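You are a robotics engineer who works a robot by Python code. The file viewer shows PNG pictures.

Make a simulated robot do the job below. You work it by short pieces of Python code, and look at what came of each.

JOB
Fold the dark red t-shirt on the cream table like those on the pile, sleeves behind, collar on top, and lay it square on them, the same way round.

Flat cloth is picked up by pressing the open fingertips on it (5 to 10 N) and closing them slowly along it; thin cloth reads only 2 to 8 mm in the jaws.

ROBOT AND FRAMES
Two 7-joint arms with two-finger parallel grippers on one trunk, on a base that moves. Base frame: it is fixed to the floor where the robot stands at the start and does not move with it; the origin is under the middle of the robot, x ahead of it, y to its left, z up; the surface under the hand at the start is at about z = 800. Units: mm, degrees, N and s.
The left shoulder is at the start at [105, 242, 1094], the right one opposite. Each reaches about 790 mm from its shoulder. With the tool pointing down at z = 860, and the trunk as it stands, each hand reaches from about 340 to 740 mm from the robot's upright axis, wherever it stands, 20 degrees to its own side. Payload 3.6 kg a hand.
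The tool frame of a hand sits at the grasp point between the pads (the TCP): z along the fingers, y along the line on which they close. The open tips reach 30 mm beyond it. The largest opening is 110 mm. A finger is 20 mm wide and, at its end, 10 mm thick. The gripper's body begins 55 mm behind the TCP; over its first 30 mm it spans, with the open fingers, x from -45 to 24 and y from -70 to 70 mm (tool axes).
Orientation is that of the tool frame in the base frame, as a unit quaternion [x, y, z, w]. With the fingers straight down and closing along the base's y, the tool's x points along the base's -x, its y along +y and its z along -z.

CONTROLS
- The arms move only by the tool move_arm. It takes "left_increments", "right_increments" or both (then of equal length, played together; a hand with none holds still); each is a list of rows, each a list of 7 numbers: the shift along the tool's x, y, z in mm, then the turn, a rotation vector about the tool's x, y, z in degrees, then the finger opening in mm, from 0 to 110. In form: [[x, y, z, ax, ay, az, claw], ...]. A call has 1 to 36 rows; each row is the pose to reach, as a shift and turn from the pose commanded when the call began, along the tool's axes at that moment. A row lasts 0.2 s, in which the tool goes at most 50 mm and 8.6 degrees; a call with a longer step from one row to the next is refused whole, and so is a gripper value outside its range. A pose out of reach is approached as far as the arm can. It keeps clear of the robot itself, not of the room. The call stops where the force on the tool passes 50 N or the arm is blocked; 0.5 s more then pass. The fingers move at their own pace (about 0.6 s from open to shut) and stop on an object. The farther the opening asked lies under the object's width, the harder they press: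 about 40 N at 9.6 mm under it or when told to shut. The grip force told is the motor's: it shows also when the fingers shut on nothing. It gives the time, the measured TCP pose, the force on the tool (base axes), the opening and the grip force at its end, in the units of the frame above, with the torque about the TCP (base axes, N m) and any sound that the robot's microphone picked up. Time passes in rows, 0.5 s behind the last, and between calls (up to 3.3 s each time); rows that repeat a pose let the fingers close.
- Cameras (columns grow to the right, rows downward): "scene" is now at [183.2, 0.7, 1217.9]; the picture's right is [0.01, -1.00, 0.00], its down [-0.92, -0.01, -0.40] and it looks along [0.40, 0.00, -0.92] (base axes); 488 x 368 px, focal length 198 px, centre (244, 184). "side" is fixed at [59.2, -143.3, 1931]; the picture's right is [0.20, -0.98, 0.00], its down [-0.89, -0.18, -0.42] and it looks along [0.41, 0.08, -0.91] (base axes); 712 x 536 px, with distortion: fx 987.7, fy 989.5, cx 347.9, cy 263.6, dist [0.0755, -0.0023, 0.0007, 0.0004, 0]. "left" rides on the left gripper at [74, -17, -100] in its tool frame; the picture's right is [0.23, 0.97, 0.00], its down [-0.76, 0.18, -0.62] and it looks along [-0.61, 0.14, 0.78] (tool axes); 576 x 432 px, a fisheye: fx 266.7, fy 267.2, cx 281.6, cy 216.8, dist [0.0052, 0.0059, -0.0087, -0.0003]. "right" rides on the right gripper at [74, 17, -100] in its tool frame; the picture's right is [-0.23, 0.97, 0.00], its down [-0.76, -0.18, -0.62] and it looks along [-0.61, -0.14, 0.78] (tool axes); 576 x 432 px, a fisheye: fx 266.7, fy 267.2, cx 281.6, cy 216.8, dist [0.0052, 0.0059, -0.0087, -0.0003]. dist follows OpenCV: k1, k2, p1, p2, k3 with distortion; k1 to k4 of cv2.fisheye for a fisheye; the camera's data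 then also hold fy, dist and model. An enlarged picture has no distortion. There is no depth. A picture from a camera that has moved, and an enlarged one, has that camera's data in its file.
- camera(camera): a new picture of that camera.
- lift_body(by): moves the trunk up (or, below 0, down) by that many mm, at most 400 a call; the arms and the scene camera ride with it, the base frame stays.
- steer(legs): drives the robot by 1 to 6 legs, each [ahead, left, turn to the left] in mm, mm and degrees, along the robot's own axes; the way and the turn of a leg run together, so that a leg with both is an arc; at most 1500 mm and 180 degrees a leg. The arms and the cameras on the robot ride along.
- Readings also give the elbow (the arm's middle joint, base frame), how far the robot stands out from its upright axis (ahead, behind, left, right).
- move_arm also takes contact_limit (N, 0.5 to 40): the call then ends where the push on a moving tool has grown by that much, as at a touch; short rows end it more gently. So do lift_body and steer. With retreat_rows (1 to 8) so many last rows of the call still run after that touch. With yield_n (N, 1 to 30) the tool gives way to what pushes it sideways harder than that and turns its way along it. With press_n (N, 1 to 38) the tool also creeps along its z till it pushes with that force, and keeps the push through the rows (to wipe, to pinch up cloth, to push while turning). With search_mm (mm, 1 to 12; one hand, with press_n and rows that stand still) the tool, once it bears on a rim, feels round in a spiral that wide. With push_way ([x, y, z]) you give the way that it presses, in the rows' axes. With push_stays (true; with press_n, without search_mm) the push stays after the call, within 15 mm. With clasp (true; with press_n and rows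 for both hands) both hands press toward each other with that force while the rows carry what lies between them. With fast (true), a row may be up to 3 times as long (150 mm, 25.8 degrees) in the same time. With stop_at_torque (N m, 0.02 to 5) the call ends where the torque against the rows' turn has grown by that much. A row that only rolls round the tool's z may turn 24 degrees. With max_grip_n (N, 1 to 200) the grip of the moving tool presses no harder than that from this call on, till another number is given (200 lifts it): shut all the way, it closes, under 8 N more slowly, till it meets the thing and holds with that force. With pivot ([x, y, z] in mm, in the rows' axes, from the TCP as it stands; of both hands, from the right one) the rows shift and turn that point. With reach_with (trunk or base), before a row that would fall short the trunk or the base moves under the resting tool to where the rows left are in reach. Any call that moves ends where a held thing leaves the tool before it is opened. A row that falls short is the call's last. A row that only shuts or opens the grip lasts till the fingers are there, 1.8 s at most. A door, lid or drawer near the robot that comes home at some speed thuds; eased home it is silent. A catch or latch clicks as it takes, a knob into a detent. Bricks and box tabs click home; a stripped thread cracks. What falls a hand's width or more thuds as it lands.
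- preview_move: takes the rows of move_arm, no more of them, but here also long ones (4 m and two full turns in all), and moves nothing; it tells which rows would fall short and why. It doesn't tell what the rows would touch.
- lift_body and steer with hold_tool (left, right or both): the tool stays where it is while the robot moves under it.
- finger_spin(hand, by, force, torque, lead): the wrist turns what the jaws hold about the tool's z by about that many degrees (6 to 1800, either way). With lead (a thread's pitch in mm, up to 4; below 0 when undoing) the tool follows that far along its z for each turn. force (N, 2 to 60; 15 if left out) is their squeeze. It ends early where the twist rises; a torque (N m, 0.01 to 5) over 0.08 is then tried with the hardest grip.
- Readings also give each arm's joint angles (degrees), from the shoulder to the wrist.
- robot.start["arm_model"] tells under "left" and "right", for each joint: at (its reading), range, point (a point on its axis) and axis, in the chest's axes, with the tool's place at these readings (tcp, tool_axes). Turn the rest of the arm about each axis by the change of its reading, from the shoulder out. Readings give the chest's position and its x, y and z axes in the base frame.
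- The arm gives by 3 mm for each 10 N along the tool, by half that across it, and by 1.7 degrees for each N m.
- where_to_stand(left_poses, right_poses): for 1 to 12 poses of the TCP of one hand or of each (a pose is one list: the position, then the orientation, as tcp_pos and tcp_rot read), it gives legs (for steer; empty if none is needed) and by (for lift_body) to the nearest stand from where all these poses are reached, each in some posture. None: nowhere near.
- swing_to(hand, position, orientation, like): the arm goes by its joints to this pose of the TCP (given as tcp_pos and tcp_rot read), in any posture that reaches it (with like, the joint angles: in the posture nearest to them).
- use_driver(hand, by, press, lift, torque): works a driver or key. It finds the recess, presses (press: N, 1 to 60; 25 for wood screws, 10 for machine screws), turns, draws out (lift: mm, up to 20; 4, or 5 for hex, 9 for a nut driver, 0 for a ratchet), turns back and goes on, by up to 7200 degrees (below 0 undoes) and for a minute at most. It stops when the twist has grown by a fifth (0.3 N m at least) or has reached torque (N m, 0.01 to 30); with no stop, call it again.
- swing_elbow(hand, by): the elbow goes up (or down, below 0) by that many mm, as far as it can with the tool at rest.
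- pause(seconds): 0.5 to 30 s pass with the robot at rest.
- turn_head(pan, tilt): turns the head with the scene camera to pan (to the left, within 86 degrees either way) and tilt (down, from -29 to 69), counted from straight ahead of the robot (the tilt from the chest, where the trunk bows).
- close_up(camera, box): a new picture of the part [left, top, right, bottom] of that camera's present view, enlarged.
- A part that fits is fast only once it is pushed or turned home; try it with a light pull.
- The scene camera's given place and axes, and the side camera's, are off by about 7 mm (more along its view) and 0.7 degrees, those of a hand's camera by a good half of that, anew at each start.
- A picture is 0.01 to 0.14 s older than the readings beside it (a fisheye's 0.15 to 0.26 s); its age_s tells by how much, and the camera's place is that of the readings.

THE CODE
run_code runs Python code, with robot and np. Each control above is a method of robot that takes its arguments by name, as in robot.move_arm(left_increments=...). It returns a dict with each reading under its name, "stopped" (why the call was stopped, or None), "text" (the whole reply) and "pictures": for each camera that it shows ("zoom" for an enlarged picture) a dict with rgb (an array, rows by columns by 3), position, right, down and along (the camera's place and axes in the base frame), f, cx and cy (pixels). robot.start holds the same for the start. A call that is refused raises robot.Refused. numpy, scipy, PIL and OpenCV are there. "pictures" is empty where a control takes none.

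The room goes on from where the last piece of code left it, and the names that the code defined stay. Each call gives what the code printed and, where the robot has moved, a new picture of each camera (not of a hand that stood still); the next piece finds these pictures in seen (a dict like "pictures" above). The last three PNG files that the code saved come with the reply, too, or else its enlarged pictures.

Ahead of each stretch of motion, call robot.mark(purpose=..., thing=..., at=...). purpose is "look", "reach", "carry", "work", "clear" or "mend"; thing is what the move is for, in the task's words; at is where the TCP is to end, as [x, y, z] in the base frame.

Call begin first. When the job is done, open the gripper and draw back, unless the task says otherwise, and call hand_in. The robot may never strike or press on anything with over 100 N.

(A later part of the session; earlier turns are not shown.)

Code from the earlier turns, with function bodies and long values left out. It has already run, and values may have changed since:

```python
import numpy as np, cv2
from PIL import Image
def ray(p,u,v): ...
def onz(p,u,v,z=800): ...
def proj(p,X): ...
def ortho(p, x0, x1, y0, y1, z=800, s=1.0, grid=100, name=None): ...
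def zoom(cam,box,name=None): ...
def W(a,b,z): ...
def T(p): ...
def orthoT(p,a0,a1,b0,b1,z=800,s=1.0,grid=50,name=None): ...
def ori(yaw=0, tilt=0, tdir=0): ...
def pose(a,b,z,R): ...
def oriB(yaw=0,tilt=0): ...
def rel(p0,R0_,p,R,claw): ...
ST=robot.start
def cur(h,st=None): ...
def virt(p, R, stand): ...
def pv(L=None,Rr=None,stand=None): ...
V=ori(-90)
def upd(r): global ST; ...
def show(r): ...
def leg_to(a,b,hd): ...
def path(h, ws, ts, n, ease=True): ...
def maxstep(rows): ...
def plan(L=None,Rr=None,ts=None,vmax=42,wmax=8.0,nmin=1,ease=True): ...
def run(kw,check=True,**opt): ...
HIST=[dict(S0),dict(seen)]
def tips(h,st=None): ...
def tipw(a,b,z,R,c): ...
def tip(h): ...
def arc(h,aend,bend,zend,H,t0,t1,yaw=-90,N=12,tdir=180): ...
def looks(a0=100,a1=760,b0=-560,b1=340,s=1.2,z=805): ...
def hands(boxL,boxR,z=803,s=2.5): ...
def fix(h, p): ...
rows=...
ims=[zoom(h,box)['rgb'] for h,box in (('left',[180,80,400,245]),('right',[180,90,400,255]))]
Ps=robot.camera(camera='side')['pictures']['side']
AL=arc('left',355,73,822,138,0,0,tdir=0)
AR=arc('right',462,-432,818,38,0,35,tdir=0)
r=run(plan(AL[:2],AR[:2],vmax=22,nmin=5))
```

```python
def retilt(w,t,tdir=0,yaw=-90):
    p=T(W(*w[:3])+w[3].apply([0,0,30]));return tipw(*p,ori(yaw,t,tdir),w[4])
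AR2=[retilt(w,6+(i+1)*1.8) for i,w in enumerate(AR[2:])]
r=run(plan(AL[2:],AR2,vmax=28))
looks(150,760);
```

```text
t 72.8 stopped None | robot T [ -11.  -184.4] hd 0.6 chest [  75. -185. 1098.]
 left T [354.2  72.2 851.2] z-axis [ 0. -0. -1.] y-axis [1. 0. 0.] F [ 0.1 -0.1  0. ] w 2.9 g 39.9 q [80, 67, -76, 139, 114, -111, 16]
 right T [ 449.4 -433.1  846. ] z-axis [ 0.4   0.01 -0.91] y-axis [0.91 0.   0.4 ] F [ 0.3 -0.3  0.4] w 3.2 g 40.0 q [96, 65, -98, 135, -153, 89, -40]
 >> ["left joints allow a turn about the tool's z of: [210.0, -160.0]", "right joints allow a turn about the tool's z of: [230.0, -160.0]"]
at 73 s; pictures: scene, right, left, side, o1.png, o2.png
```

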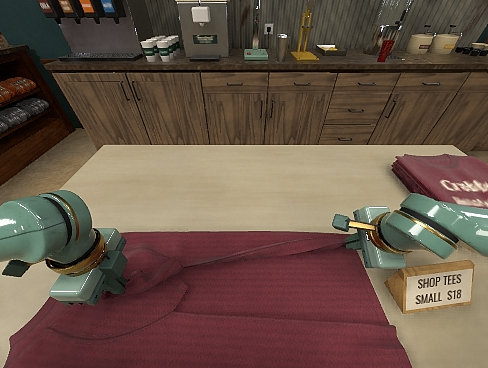

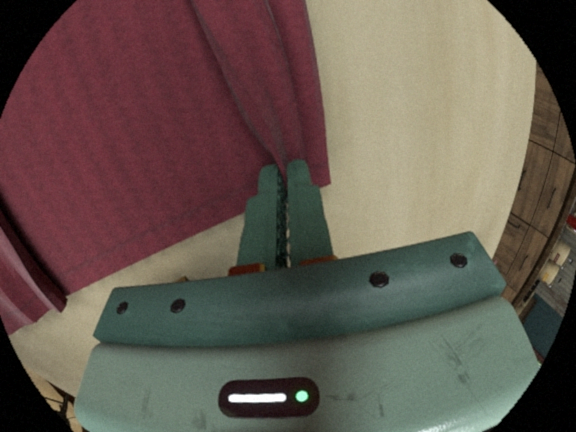

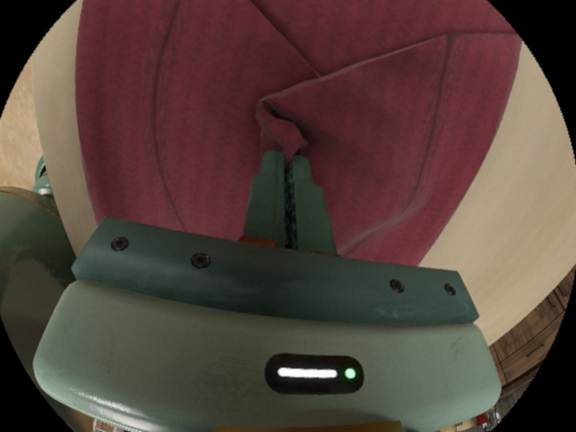

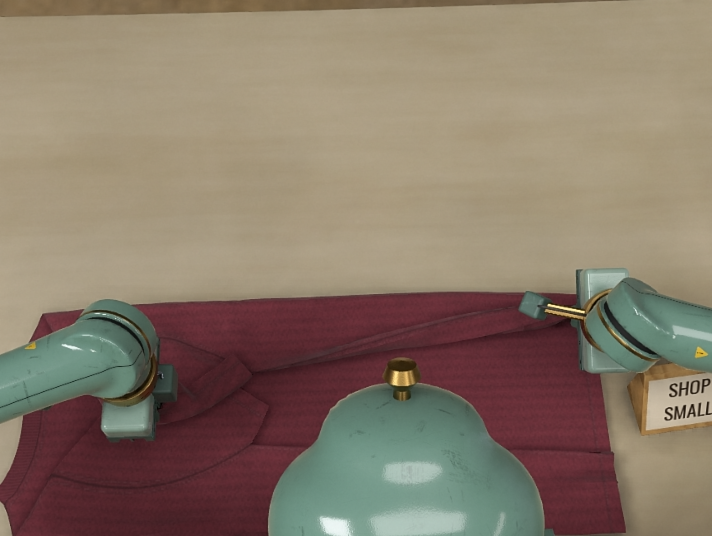

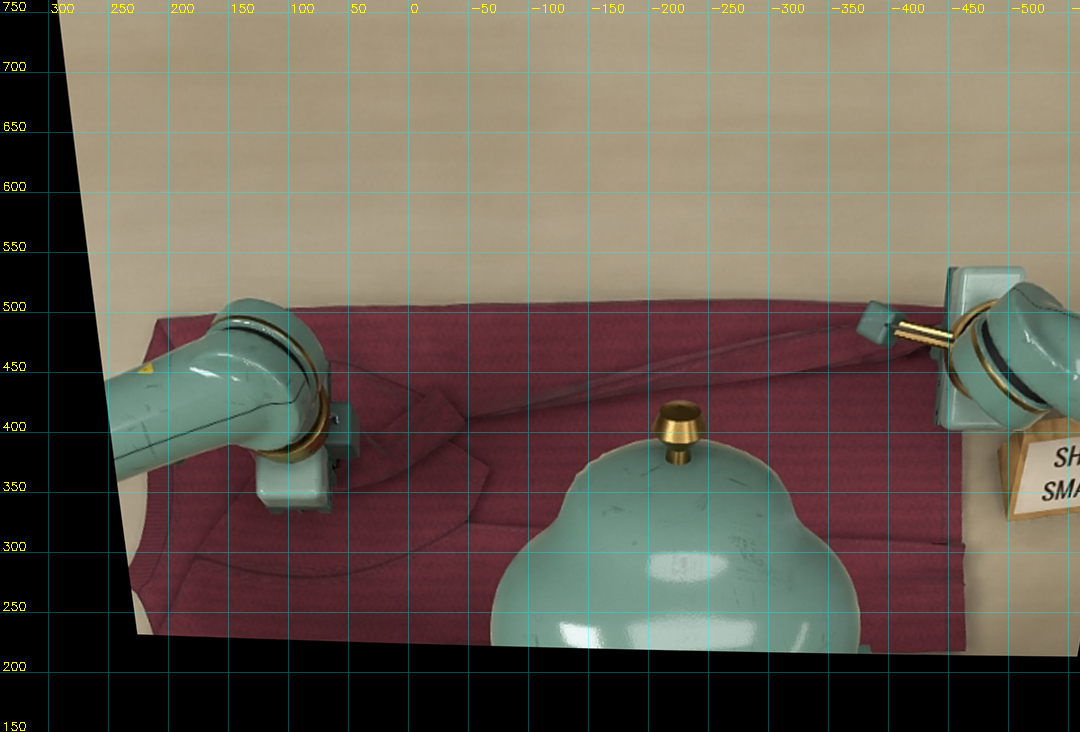

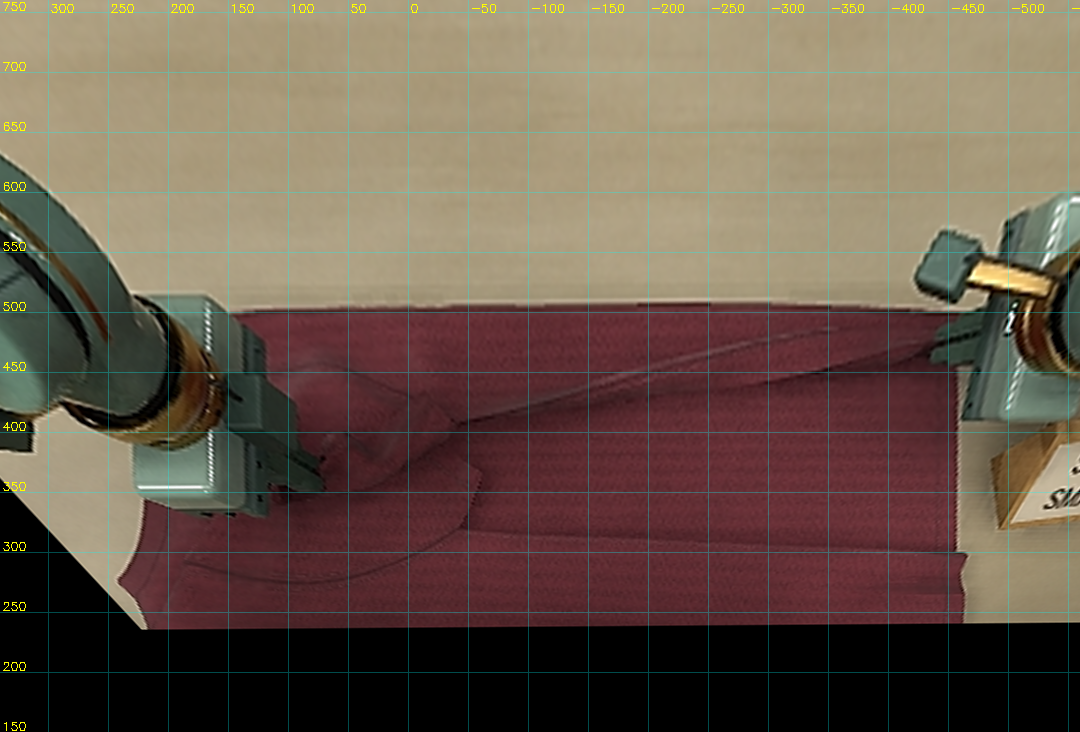

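```python
robot.mark(purpose='clear',thing='far side of the t-shirt',at=list(W(345,60,890)))
L=[tipw(353,72,820,ori(-90,-2,0),22),tipw(330,70,818,ori(-90,-10,0),26),tipw(300,66,820,ori(-90,-18,0),30),tipw(330,60,862,ori(-90,-10,0),46)]
Rr=[tipw(459,-432,818,ori(-90,20,0),22),tipw(436,-430,816,ori(-90,12,0),26),tipw(402,-428,818,ori(-90,4,0),30),tipw(400,-420,868,ori(-90,0,0),46)]
kw=plan(L,Rr,ts=[0.23,0.48,0.73,1],nmin=13,ease=False)
r=run(kw)
looks(150,620);
zoom('scene',[90,220,230,325],'z1.png');
```

```text
t 76.1 stopped None | robot T [ -11.1 -184.4] hd 0.6 chest [  75. -184. 1098.]
 left T [336.   59.8 892.5] z-axis [-0.18  0.01 -0.98] y-axis [ 0.98 -0.01 -0.18] F [0.  0.1 0. ] w 46.1 g 0.0 q [91, 63, -79, 136, 136, -120, 24]
 right T [ 400.2 -419.9  897.5] z-axis [ 0. -0. -1.] y-axis [1. 0. 0.] F [-0.1  0.2 -0.3] w 46.4 g 0.1 q [105, 61, -93, 131, -125, 107, -54]
 >> ["left joints allow a turn about the tool's z of: [230.0, -160.0]", "right joints allow a turn about the tool's z of: [250.0, -120.0]"]
at 76 s; pictures: scene, right, left, side, o1.png, o2.png, z1.png
```

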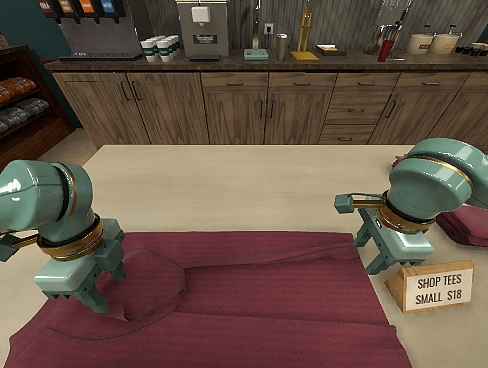

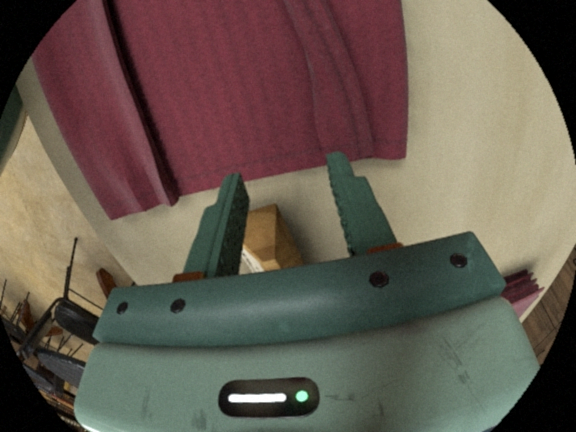

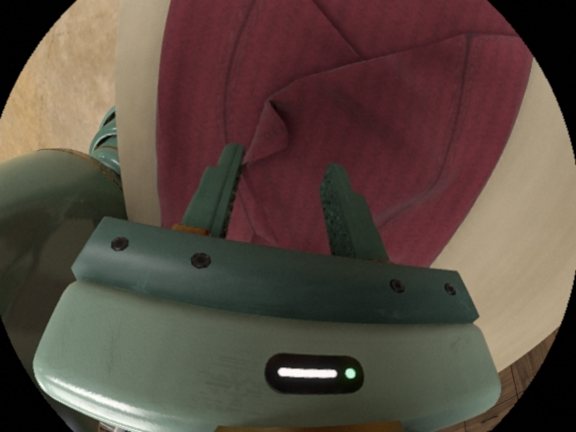

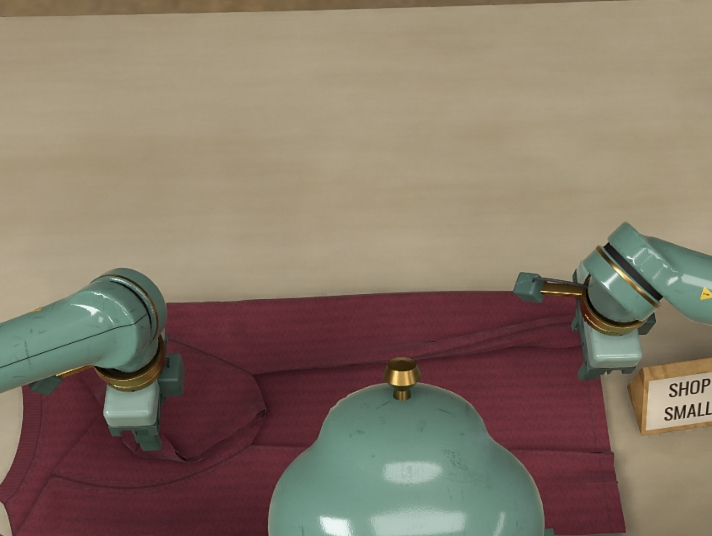

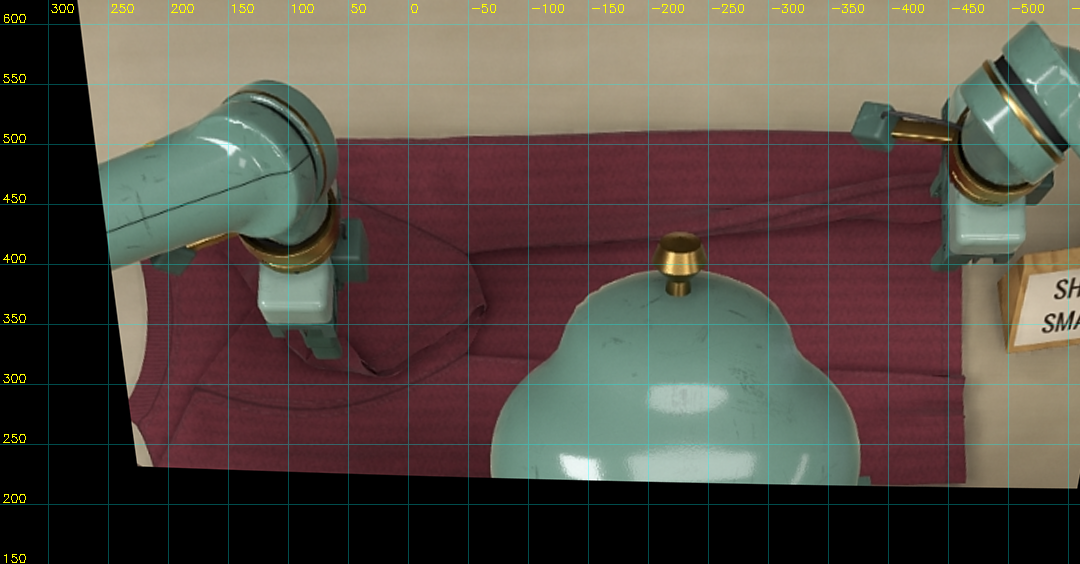

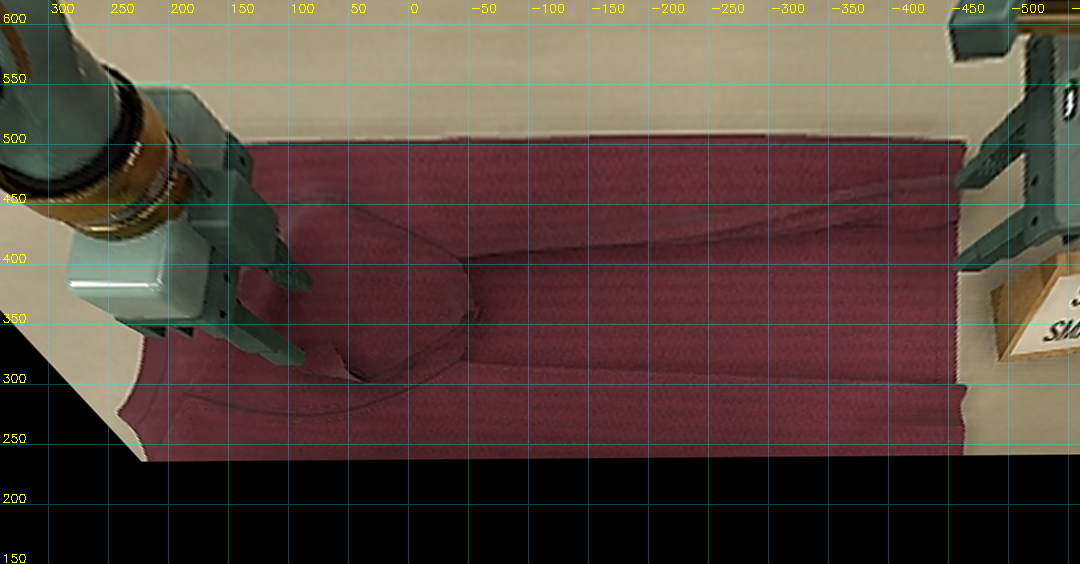

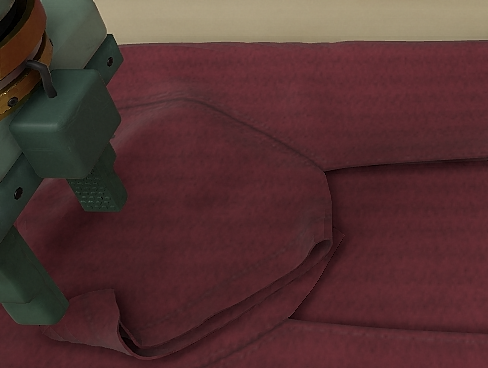

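```python
zoom('right',[270,0,430,190],'z1.png');zoom('left',[200,60,340,200],'z2.png');zoom('scene',[270,215,390,305],'z3.png');
```

```text
at 76 s; pictures: z1.png, z2.png, z3.png
```

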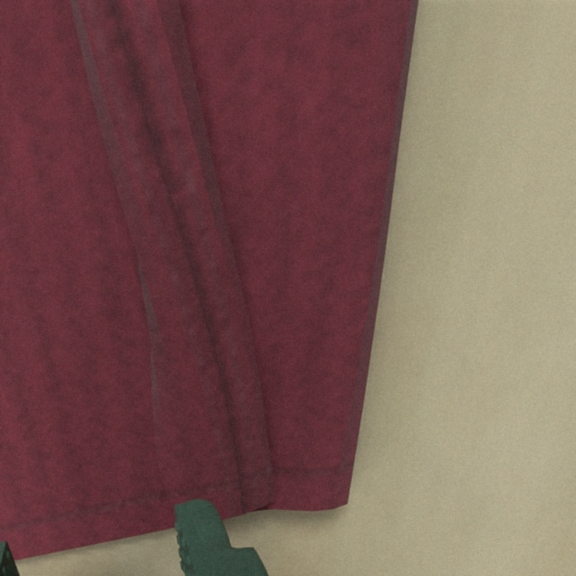

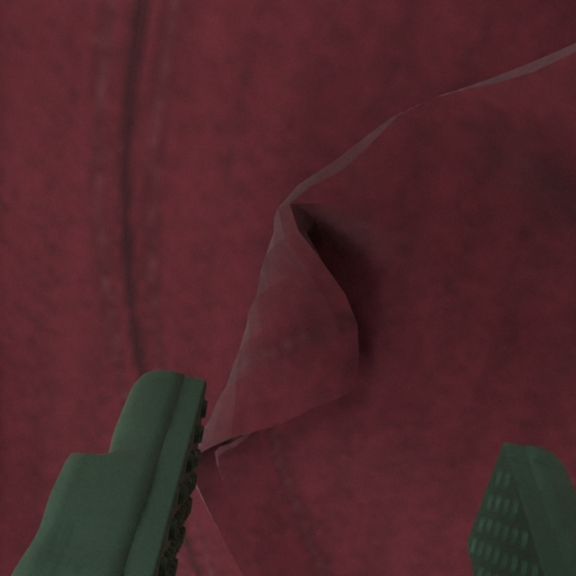

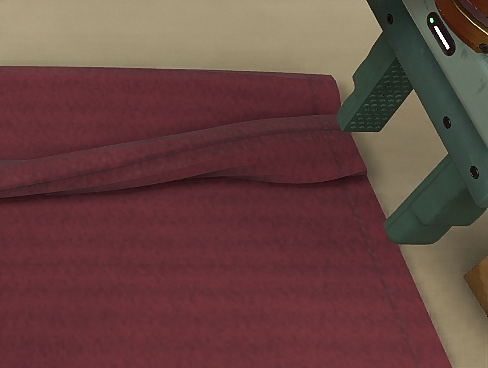

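```python
pl=fix('left',robot.camera(camera='left')['pictures']['left']);pr=fix('right',robot.camera(camera='right')['pictures']['right'])
for uv in ((287,152),(270,109),(250,168)): print('L',T(onz(pl,*uv,z=820)).round())
for uv in ((372,150),(345,40),(322,150),(405,155)): print('R',T(onz(pr,*uv,z=811)).round())
robot.mark(purpose='mend',thing='tucks in the far sleeve tip and far flap',at=list(W(295,50,850)))
L=[tipw(360,56,840,ori(-90,-10,0),12),tipw(356,56,819,ori(-90,-10,0),12),tipw(320,54,819,ori(-90,-16,0),12),tipw(283,52,820,ori(-90,-23,0),12),tipw(310,45,875,ori(-90,-15,0),30)]
Rr=[tipw(482,-424,835,V,12),tipw(482,-424,811,V,12),tipw(450,-424,811,V,12),tipw(414,-424,812,V,12),tipw(395,-420,878,V,30)]
print(pv(L,Rr))
```

```text
L [326.  51. 820.]
L [308.  79. 820.]
L [302.  31. 820.]
R [ 465. -442.  811.]
R [ 455. -356.  811.]
R [ 425. -435.  811.]
R [ 494. -451.  811.]
every row is in reach
at 76 s; pictures: scene, side
```

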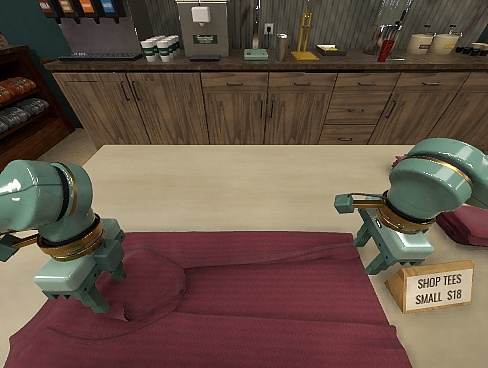

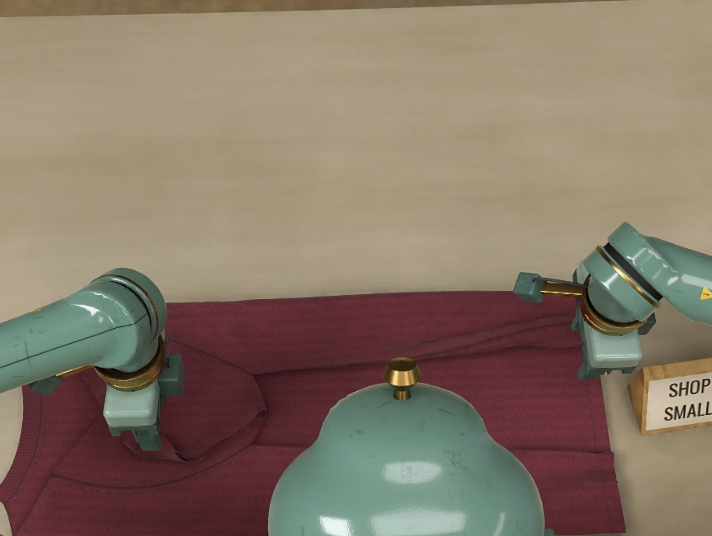

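```python
L=[tipw(354,53,840,ori(-90,-10,0),12),tipw(351,53,818,ori(-90,-10,0),12),tipw(318,53,818,ori(-90,-16,0),12),tipw(281,53,819,ori(-90,-23,0),12),tipw(310,45,880,ori(-90,-15,0),30)]
Rr=[tipw(484,-424,835,V,12),tipw(485,-424,810,V,12),tipw(450,-424,810,V,12),tipw(414,-424,811,V,12),tipw(395,-420,885,V,30)]
r=run(plan(L,Rr,ts=[0.2,0.36,0.57,0.78,1],nmin=20,ease=False))
looks(150,620);
zoom('scene',[70,160,400,368],'z1.png');
```

```text
t 81.0 stopped None | robot T [ -11.1 -184.4] hd 0.6 chest [  75. -184. 1098.]
 left T [317.4  45.2 908.3] z-axis [-0.26 -0.   -0.97] y-axis [ 0.97 -0.   -0.26] F [-0.1 -0.3  0.1] w 29.5 g 0.0 q [94, 61, -79, 137, 145, -122, 29]
 right T [ 394.9 -419.5  915. ] z-axis [ 0. -0. -1.] y-axis [ 1. -0.  0.] F [-0.3 -0.  -0.5] w 29.5 g 0.1 q [108, 61, -92, 132, -123, 109, -54]
 >> ["left joints allow a turn about the tool's z of: [220.0, -180.0]", "right joints allow a turn about the tool's z of: [250.0, -120.0]"]
at 81 s; pictures: scene, right, left, side, o1.png, o2.png, z1.png
```

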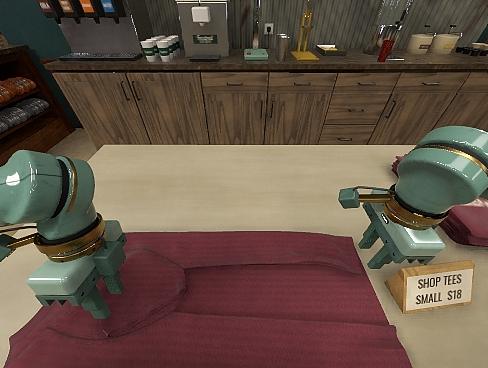

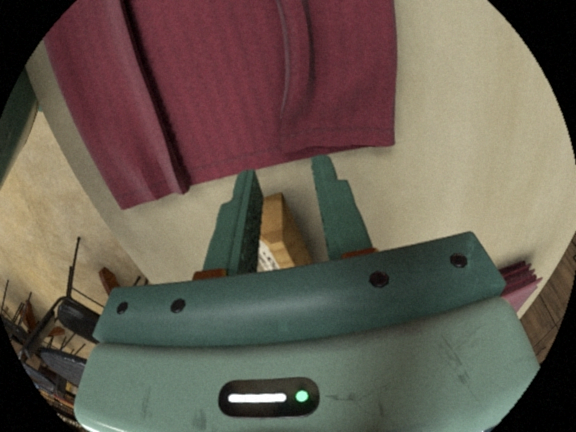

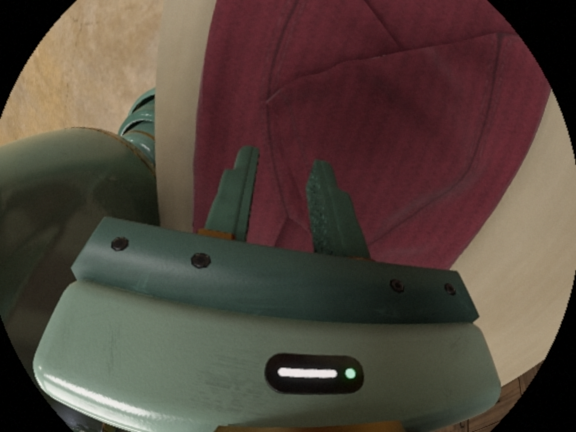

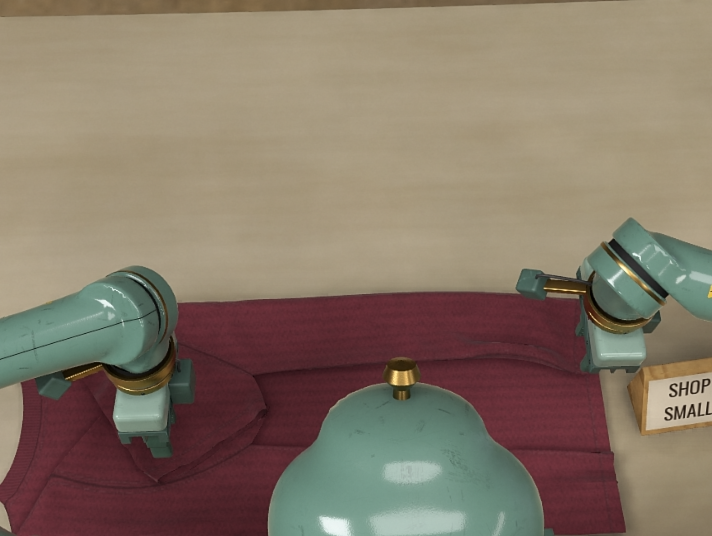

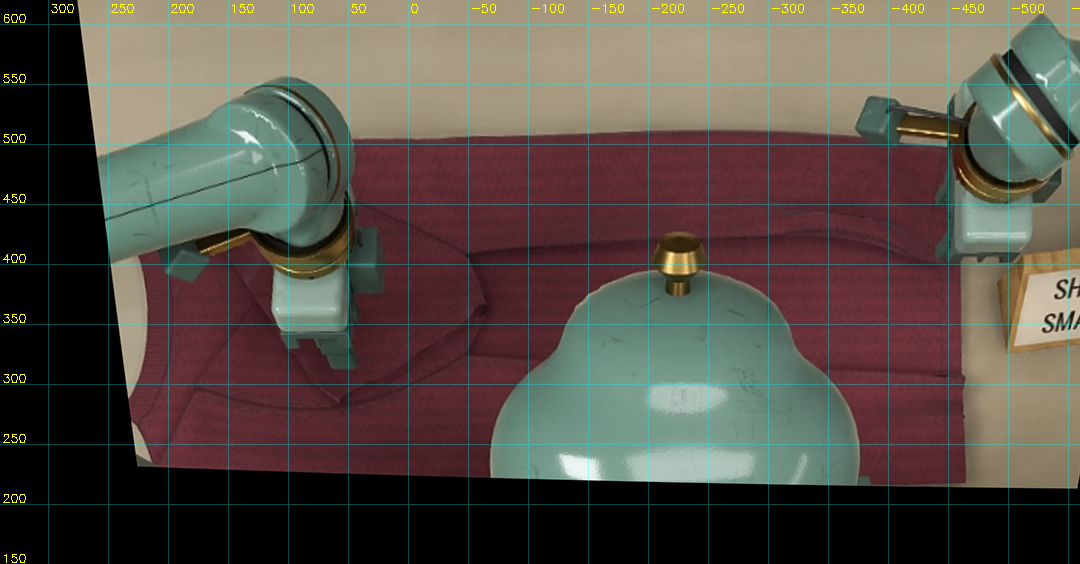

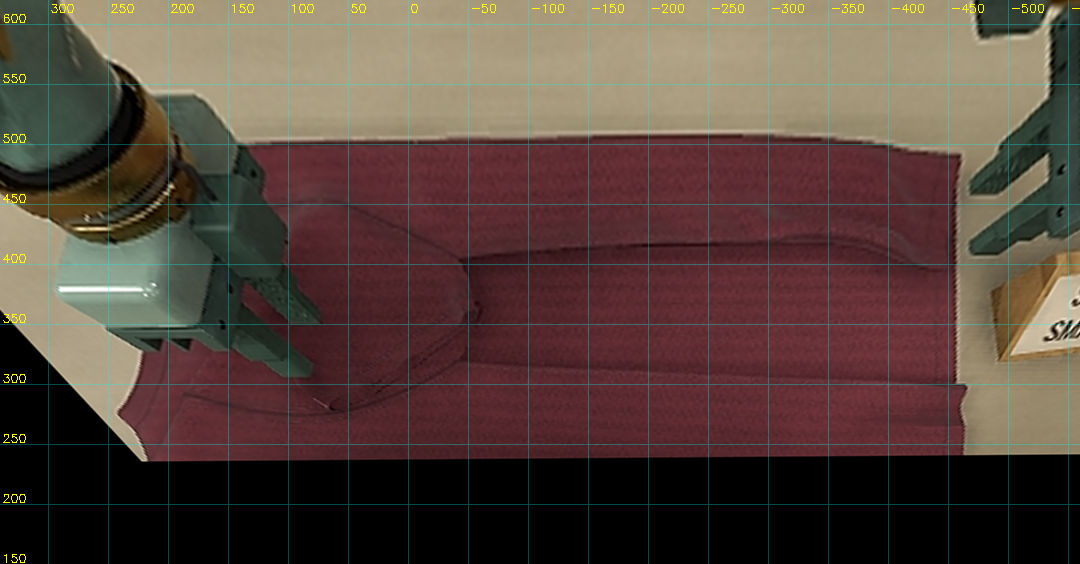

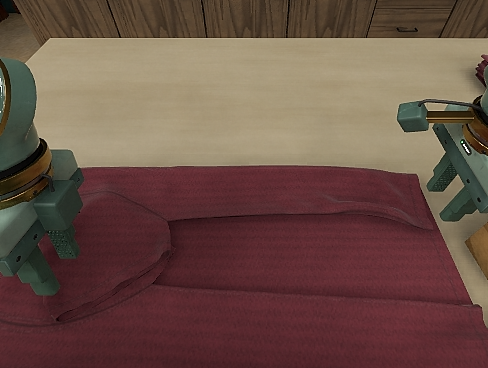

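```python
U=ori(-180)
def both(bz,aL=462,aR=230,c=0):
    return [tipw(aL,b,z,ori(-180,t,-90),c) for b,z,t in bz],[tipw(aR,b,z,ori(-180,t,-90),c) for b,z,t in bz]
s1=(-160,-388,0)
L,Rr=both([(-422,860,0),(-422,802,0),(-400,880,3),(-340,950,10)])
print(pv(L,Rr,s1))
for yb in (60,100):
    s2=(-160,yb,0)
    L,Rr=both([(-340+388+yb,950,10),(130,880,22),(148,822,30),(200,822,5),(200,880,0)])
    print(pv(L,Rr,s2))
# wheel positions from an earlier hand picture
p=HIST[2]['left']
for uv in ((155,50),(178,75),(172,165),(160,182)): print(T(onz(p,*uv,z=60)).round()-np.array([-300.7,-193.6,0]))
```

```text
every row is in reach
every row is in reach
every row is in reach
[ 60.7 238.6  60. ]
[157.7 154.6  60. ]
[ 152.7 -211.4   60. ]
[  96.7 -304.4   60. ]
at 81 s; pictures: scene, side
```

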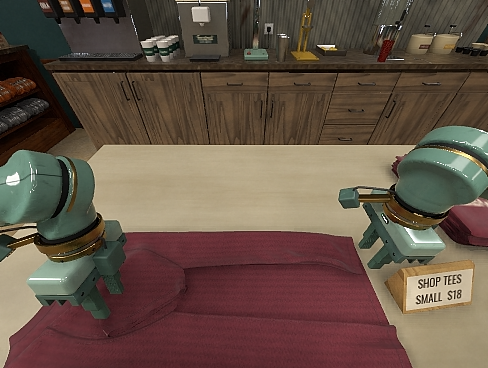

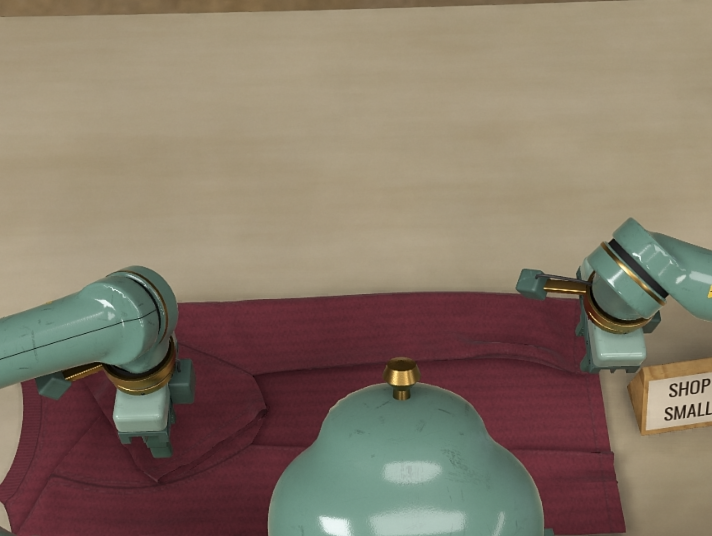

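```python
robot.mark(purpose='reach',thing='hem corners of the t-shirt',at=list(W(462,-422,832)))
a0,b0=T(list(ST['robot x, y, heading'][:2])+[0])[:2]
U6=ori(-179.4)
r=run(plan([(a0+622,b0-28,890,U6,46)],[(a0+390,b0-30,890,U6,46)]))
show(upd(robot.steer(legs=[leg_to(-160,-388,0)])))
hands((380,600,-560,-310),(130,350,-560,-310),z=806);
```

```text
t 84.6 stopped None | robot T [ -11.1 -184.4] hd 0.6 chest [  75. -184. 1097.]
 left T [ 611.9 -211.6  890. ] z-axis [-0.  0. -1.] y-axis [ 0.02 -1.   -0.  ] F [-0.3  0.1  0.1] w 44.6 g 0.0 q [91, -13, -55, 38, 96, -127, -91]
 right T [ 378.5 -214.6  889.9] z-axis [-0. -0. -1.] y-axis [ 0.02 -1.    0.  ] F [0. 0. 0.] w 44.6 g 0.1 q [92, 19, -81, 120, -141, 124, 55]
 >> ["left joints allow a turn about the tool's z of: [80.0, -260.0]", "right joints allow a turn about the tool's z of: [130.0, -240.0]"]
t 87.0 stopped None | robot T [-163.3 -384. ] hd 0.0 chest [ -74. -388. 1098.]
 left T [ 462.7 -419.7  890.2] z-axis [ 0.  0. -1.] y-axis [ 0.01 -1.   -0.  ] F [ 0.2 -0.2 -0.1] w 44.6 g 0.0 q [91, -13, -55, 38, 96, -127, -91]
 right T [ 229.5 -421.1  889.4] z-axis [-0. -0. -1.] y-axis [-0. -1.  0.] F [ 0.1 -0.  -0.4] w 44.6 g 0.1 q [92, 19, -81, 119, -141, 124, 55]
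at 87 s; pictures: scene, right, left, side, h1.png
```

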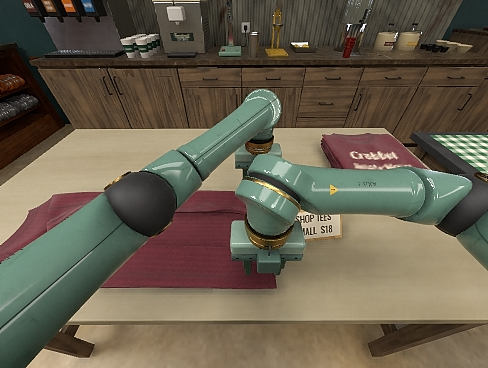

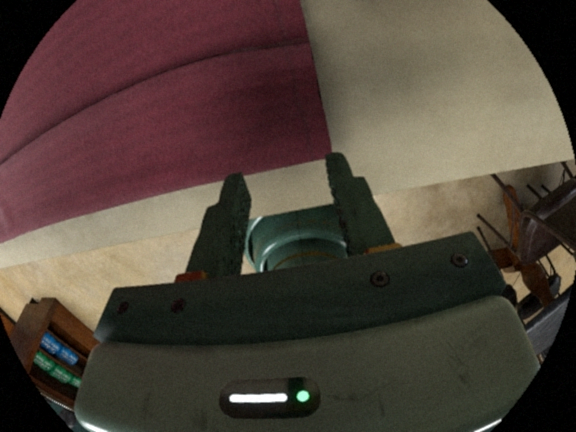

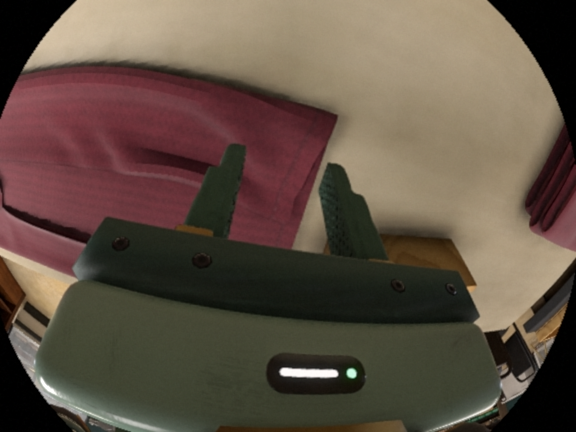

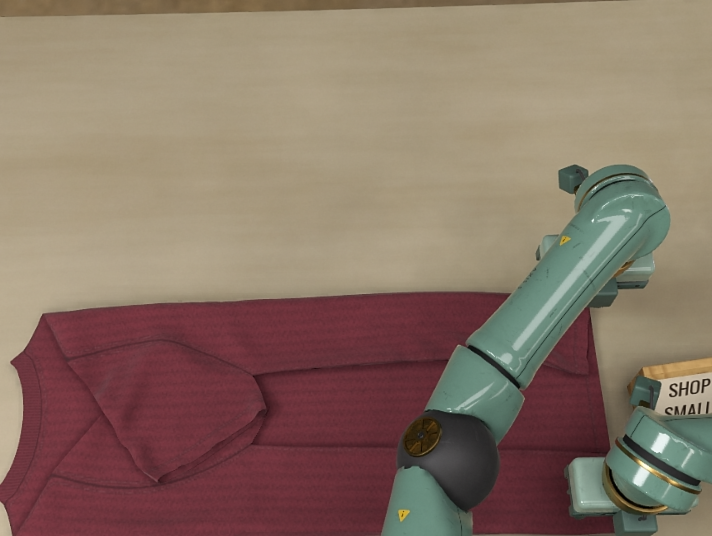

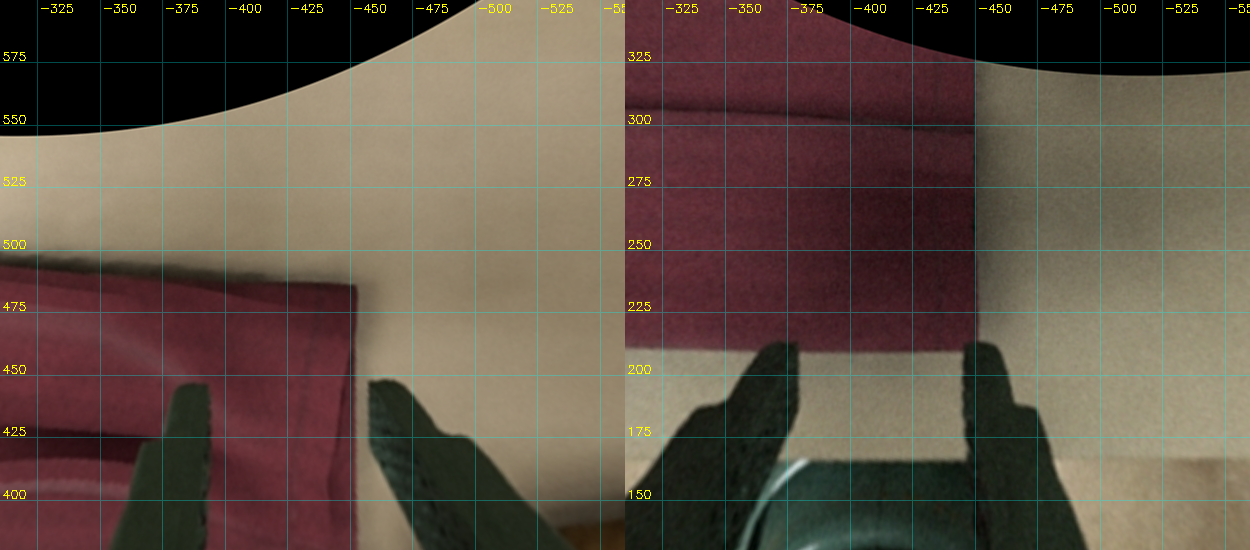

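```python
r=run(plan([(464,-417,842,U,46)],[(228,-419,842,U,46)],vmax=15))
rows=[[0,0,0,0,0,0,46]]*6
r=run(dict(left_increments=rows,right_increments=rows),press_n=8)
if min(r['left_force'][2],r['right_force'][2])>4.5:
    rows=[[0,0,0,0,0,0,c] for c in (41,36,31,26,21,16,10,0,0)]
    r=run(dict(left_increments=rows,right_increments=rows),press_n=8)
ims=[zoom(h,box)['rgb'] for h,box in (('left',[180,80,400,245]),('right',[180,90,400,255]))]
Image.fromarray(np.hstack(ims)).save('z1.png')
Ps=robot.camera(camera='side')['pictures']['side'];orthoT(Ps,200,600,-560,340,z=805,s=1.2,name='o1.png');
```

```text
t 88.1 stopped None | robot T [-163.3 -384.1] hd 0.0 chest [ -74. -388. 1098.]
 left T [ 463.9 -417.   842.1] z-axis [-0.  0. -1.] y-axis [-0. -1. -0.] F [-0.  -0.1  0.2] w 44.6 g 0.0 q [87, -13, -57, 36, 90, -119, -98]
 right T [ 228.  -419.   841.4] z-axis [-0. -0. -1.] y-axis [-0. -1.  0.] F [-0.   0.4 -0.2] w 44.6 g 0.0 q [87, 20, -85, 118, -145, 120, 56]
 >> ["left joints allow a turn about the tool's z of: [70.0, -270.0]", "right joints allow a turn about the tool's z of: [130.0, -250.0]"]
t 89.8 stopped None | robot T [-163.3 -384. ] hd 0.0 chest [ -76. -388. 1098.]
 left T [ 464.  -416.9  835.1] z-axis [ 0. -0. -1.] y-axis [-0. -1.  0.] F [-1.2  1.3  8.1] w 44.6 g 0.1 q [86, -13, -57, 35, 89, -117, -100]
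 right T [ 227.5 -418.9  834.1] z-axis [-0. -0. -1.] y-axis [-0. -1.  0.] F [ 0.7 -0.6  6.7] w 44.6 g 0.1 q [86, 20, -86, 118, -146, 119, 57]
 >> ["left joints allow a turn about the tool's z of: [70.0, -270.0]", "right joints allow a turn about the tool's z of: [130.0, -250.0]"]
t 92.6 stopped None | robot T [-163.3 -384. ] hd 0.0 chest [ -76. -388. 1098.]
 left T [ 463.9 -417.1  835.4] z-axis [ 0.  0. -1.] y-axis [-0. -1. -0.] F [1.2 0.5 7.3] w 7.9 g 26.0 q [86, -14, -57, 34, 89, -117, -100]
 right T [ 227.5 -418.8  834.3] z-axis [ 0.  0. -1.] y-axis [-0. -1. -0.] F [-0.3 -0.3  6.9] w 6.8 g 22.4 q [86, 20, -86, 118, -146, 118, 57]
 >> ["left joints allow a turn about the tool's z of: [70.0, -270.0]", "right joints allow a turn about the tool's z of: [130.0, -250.0]"]
at 93 s; pictures: scene, right, left, side, z1.png, o1.png
```

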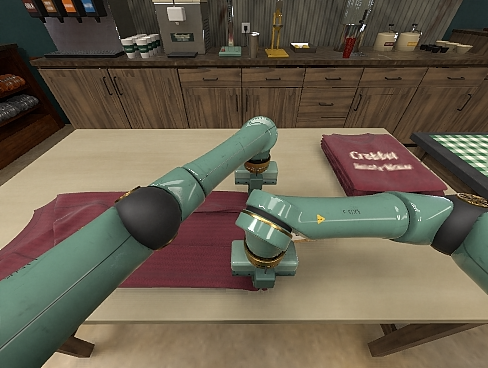

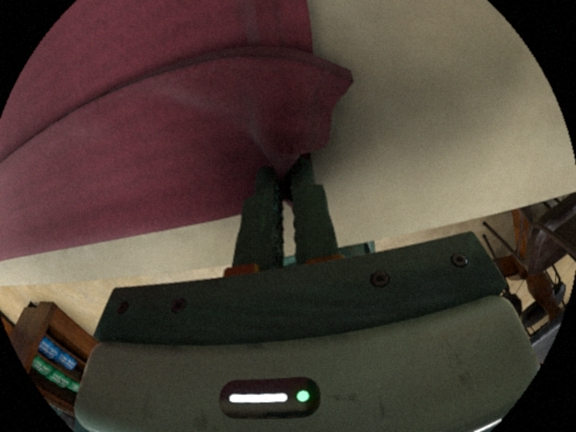

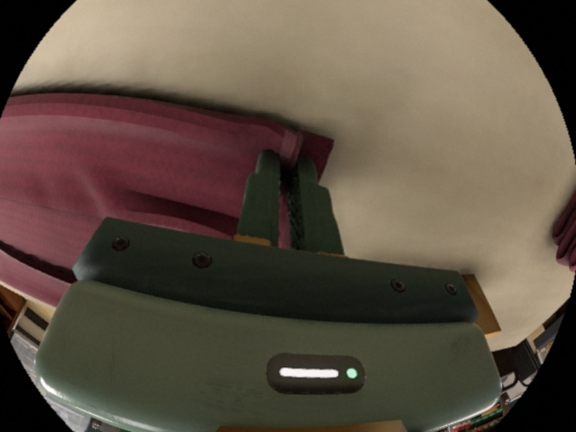

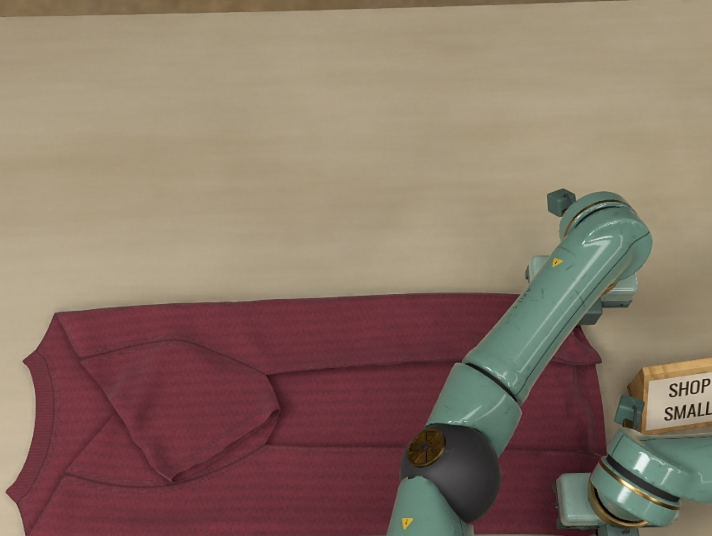

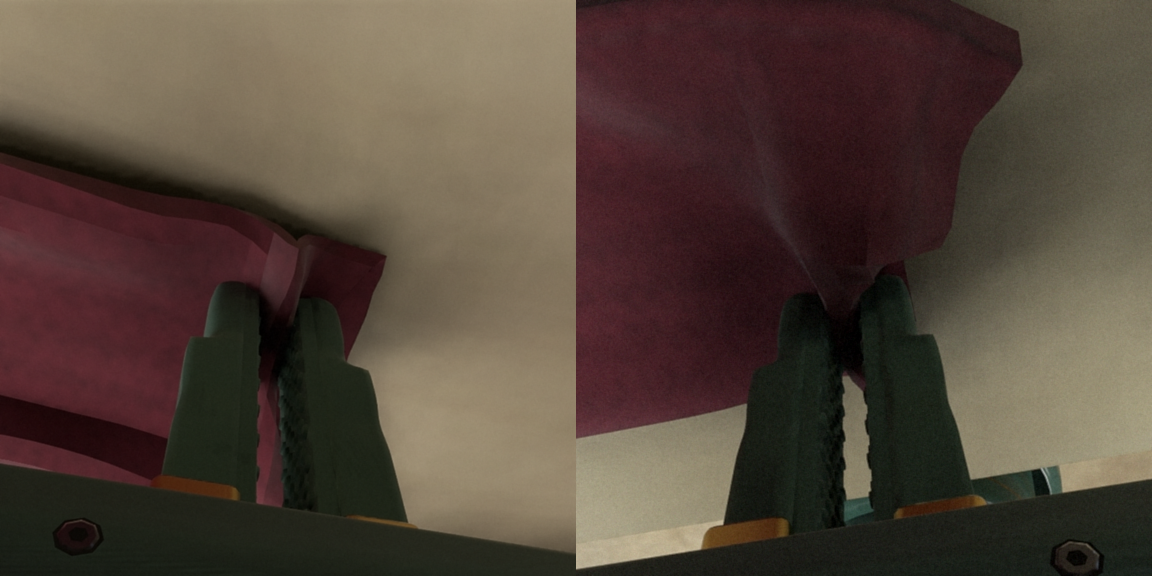

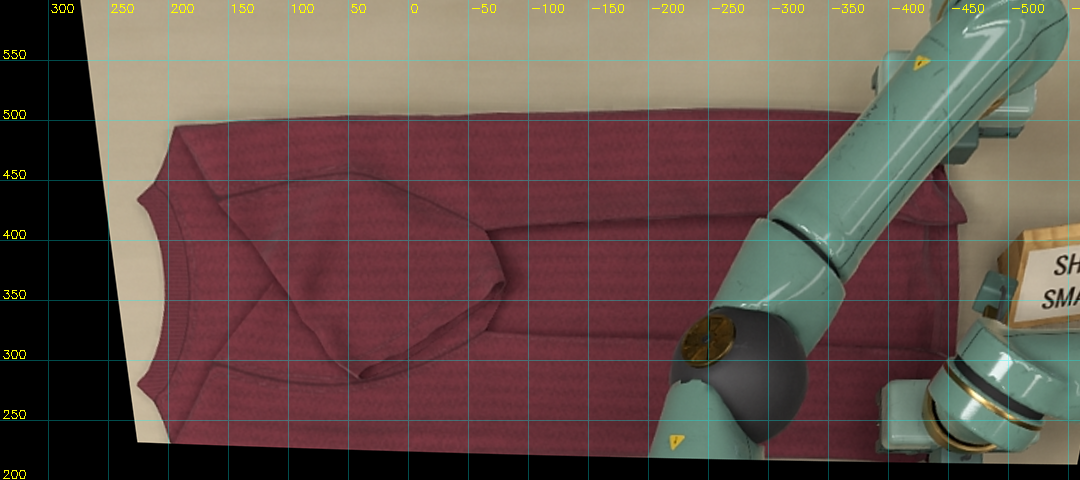

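```python
robot.mark(purpose='work',thing='fold the t-shirt in half, hem to shoulders',at=list(W(464,160,850)))
L,Rr=both([(-412,850,1),(-398,905,4),(-375,945,8)],464,228)
r=run(plan(L,Rr,vmax=24))
```

```text
t 95.1 stopped None | robot T [-163.3 -384.1] hd 0.0 chest [ -74. -388. 1097.]
 left T [ 464.  -370.5  970.8] z-axis [ 0.   -0.14 -0.99] y-axis [-0.   -0.99  0.14] F [-0.3 -0.2 -1.1] w 7.6 g 25.9 q [93, -1, -48, 55, 115, -141, -79]
 right T [ 228.2 -370.4  971.6] z-axis [-0.01 -0.14 -0.99] y-axis [ 0.   -0.99  0.14] F [ 0.4  0.1 -0.8] w 6.8 g 22.0 q [107, 5, -81, 106, -132, 134, 52]
 >> ["left joints allow a turn about the tool's z of: [100.0, -280.0]", "right joints allow a turn about the tool's z of: [140.0, -230.0]"]
at 95 s; pictures: scene, right, left, side
```

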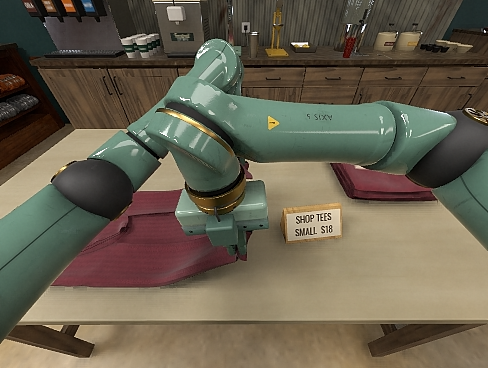

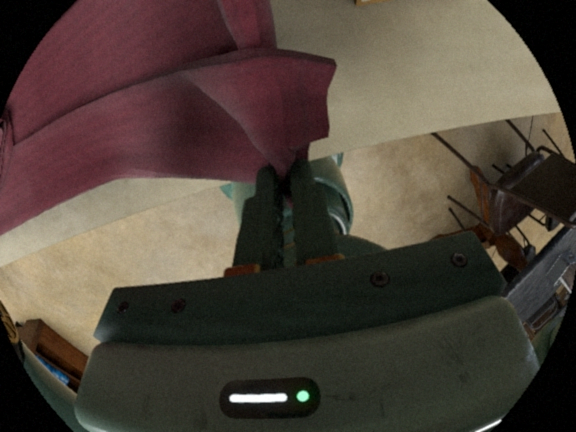

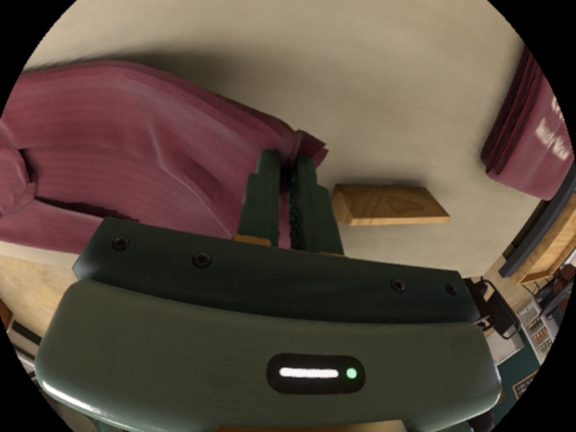

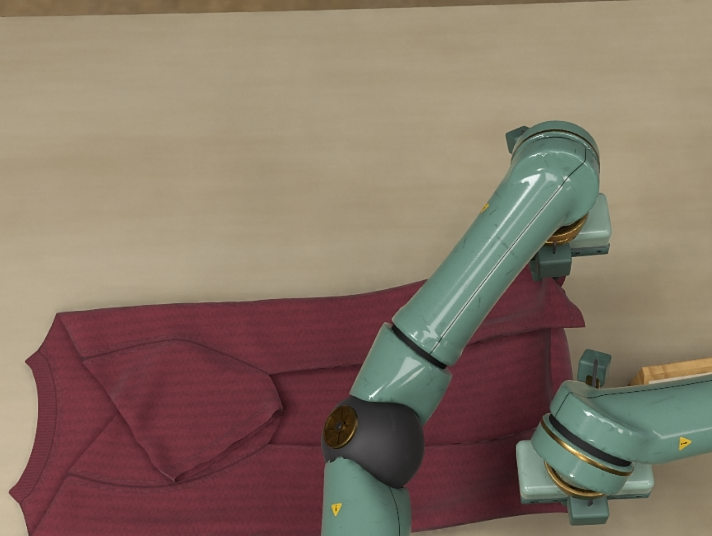

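```python
show(upd(robot.steer(legs=[leg_to(-163,50,0)])))
looks(150,620,-300,340,s=1.5);
```

```text
t 98.6 stopped None | robot T [-159.5   49.2] hd -0.5 chest [ -74.   48. 1098.]
 left T [465.   63.7 970.4] z-axis [-0.   -0.15 -0.99] y-axis [-0.   -0.99  0.15] F [-0.1 -0.4 -0.9] w 7.9 g 25.5 q [93, -1, -48, 55, 115, -141, -79]
 right T [229.3  64.1 971.3] z-axis [-0.01 -0.14 -0.99] y-axis [ 0.   -0.99  0.14] F [ 0.2  0.1 -0.5] w 6.8 g 21.7 q [107, 5, -81, 106, -132, 134, 52]
at 99 s; pictures: scene, right, left, side, o1.png, o2.png
```

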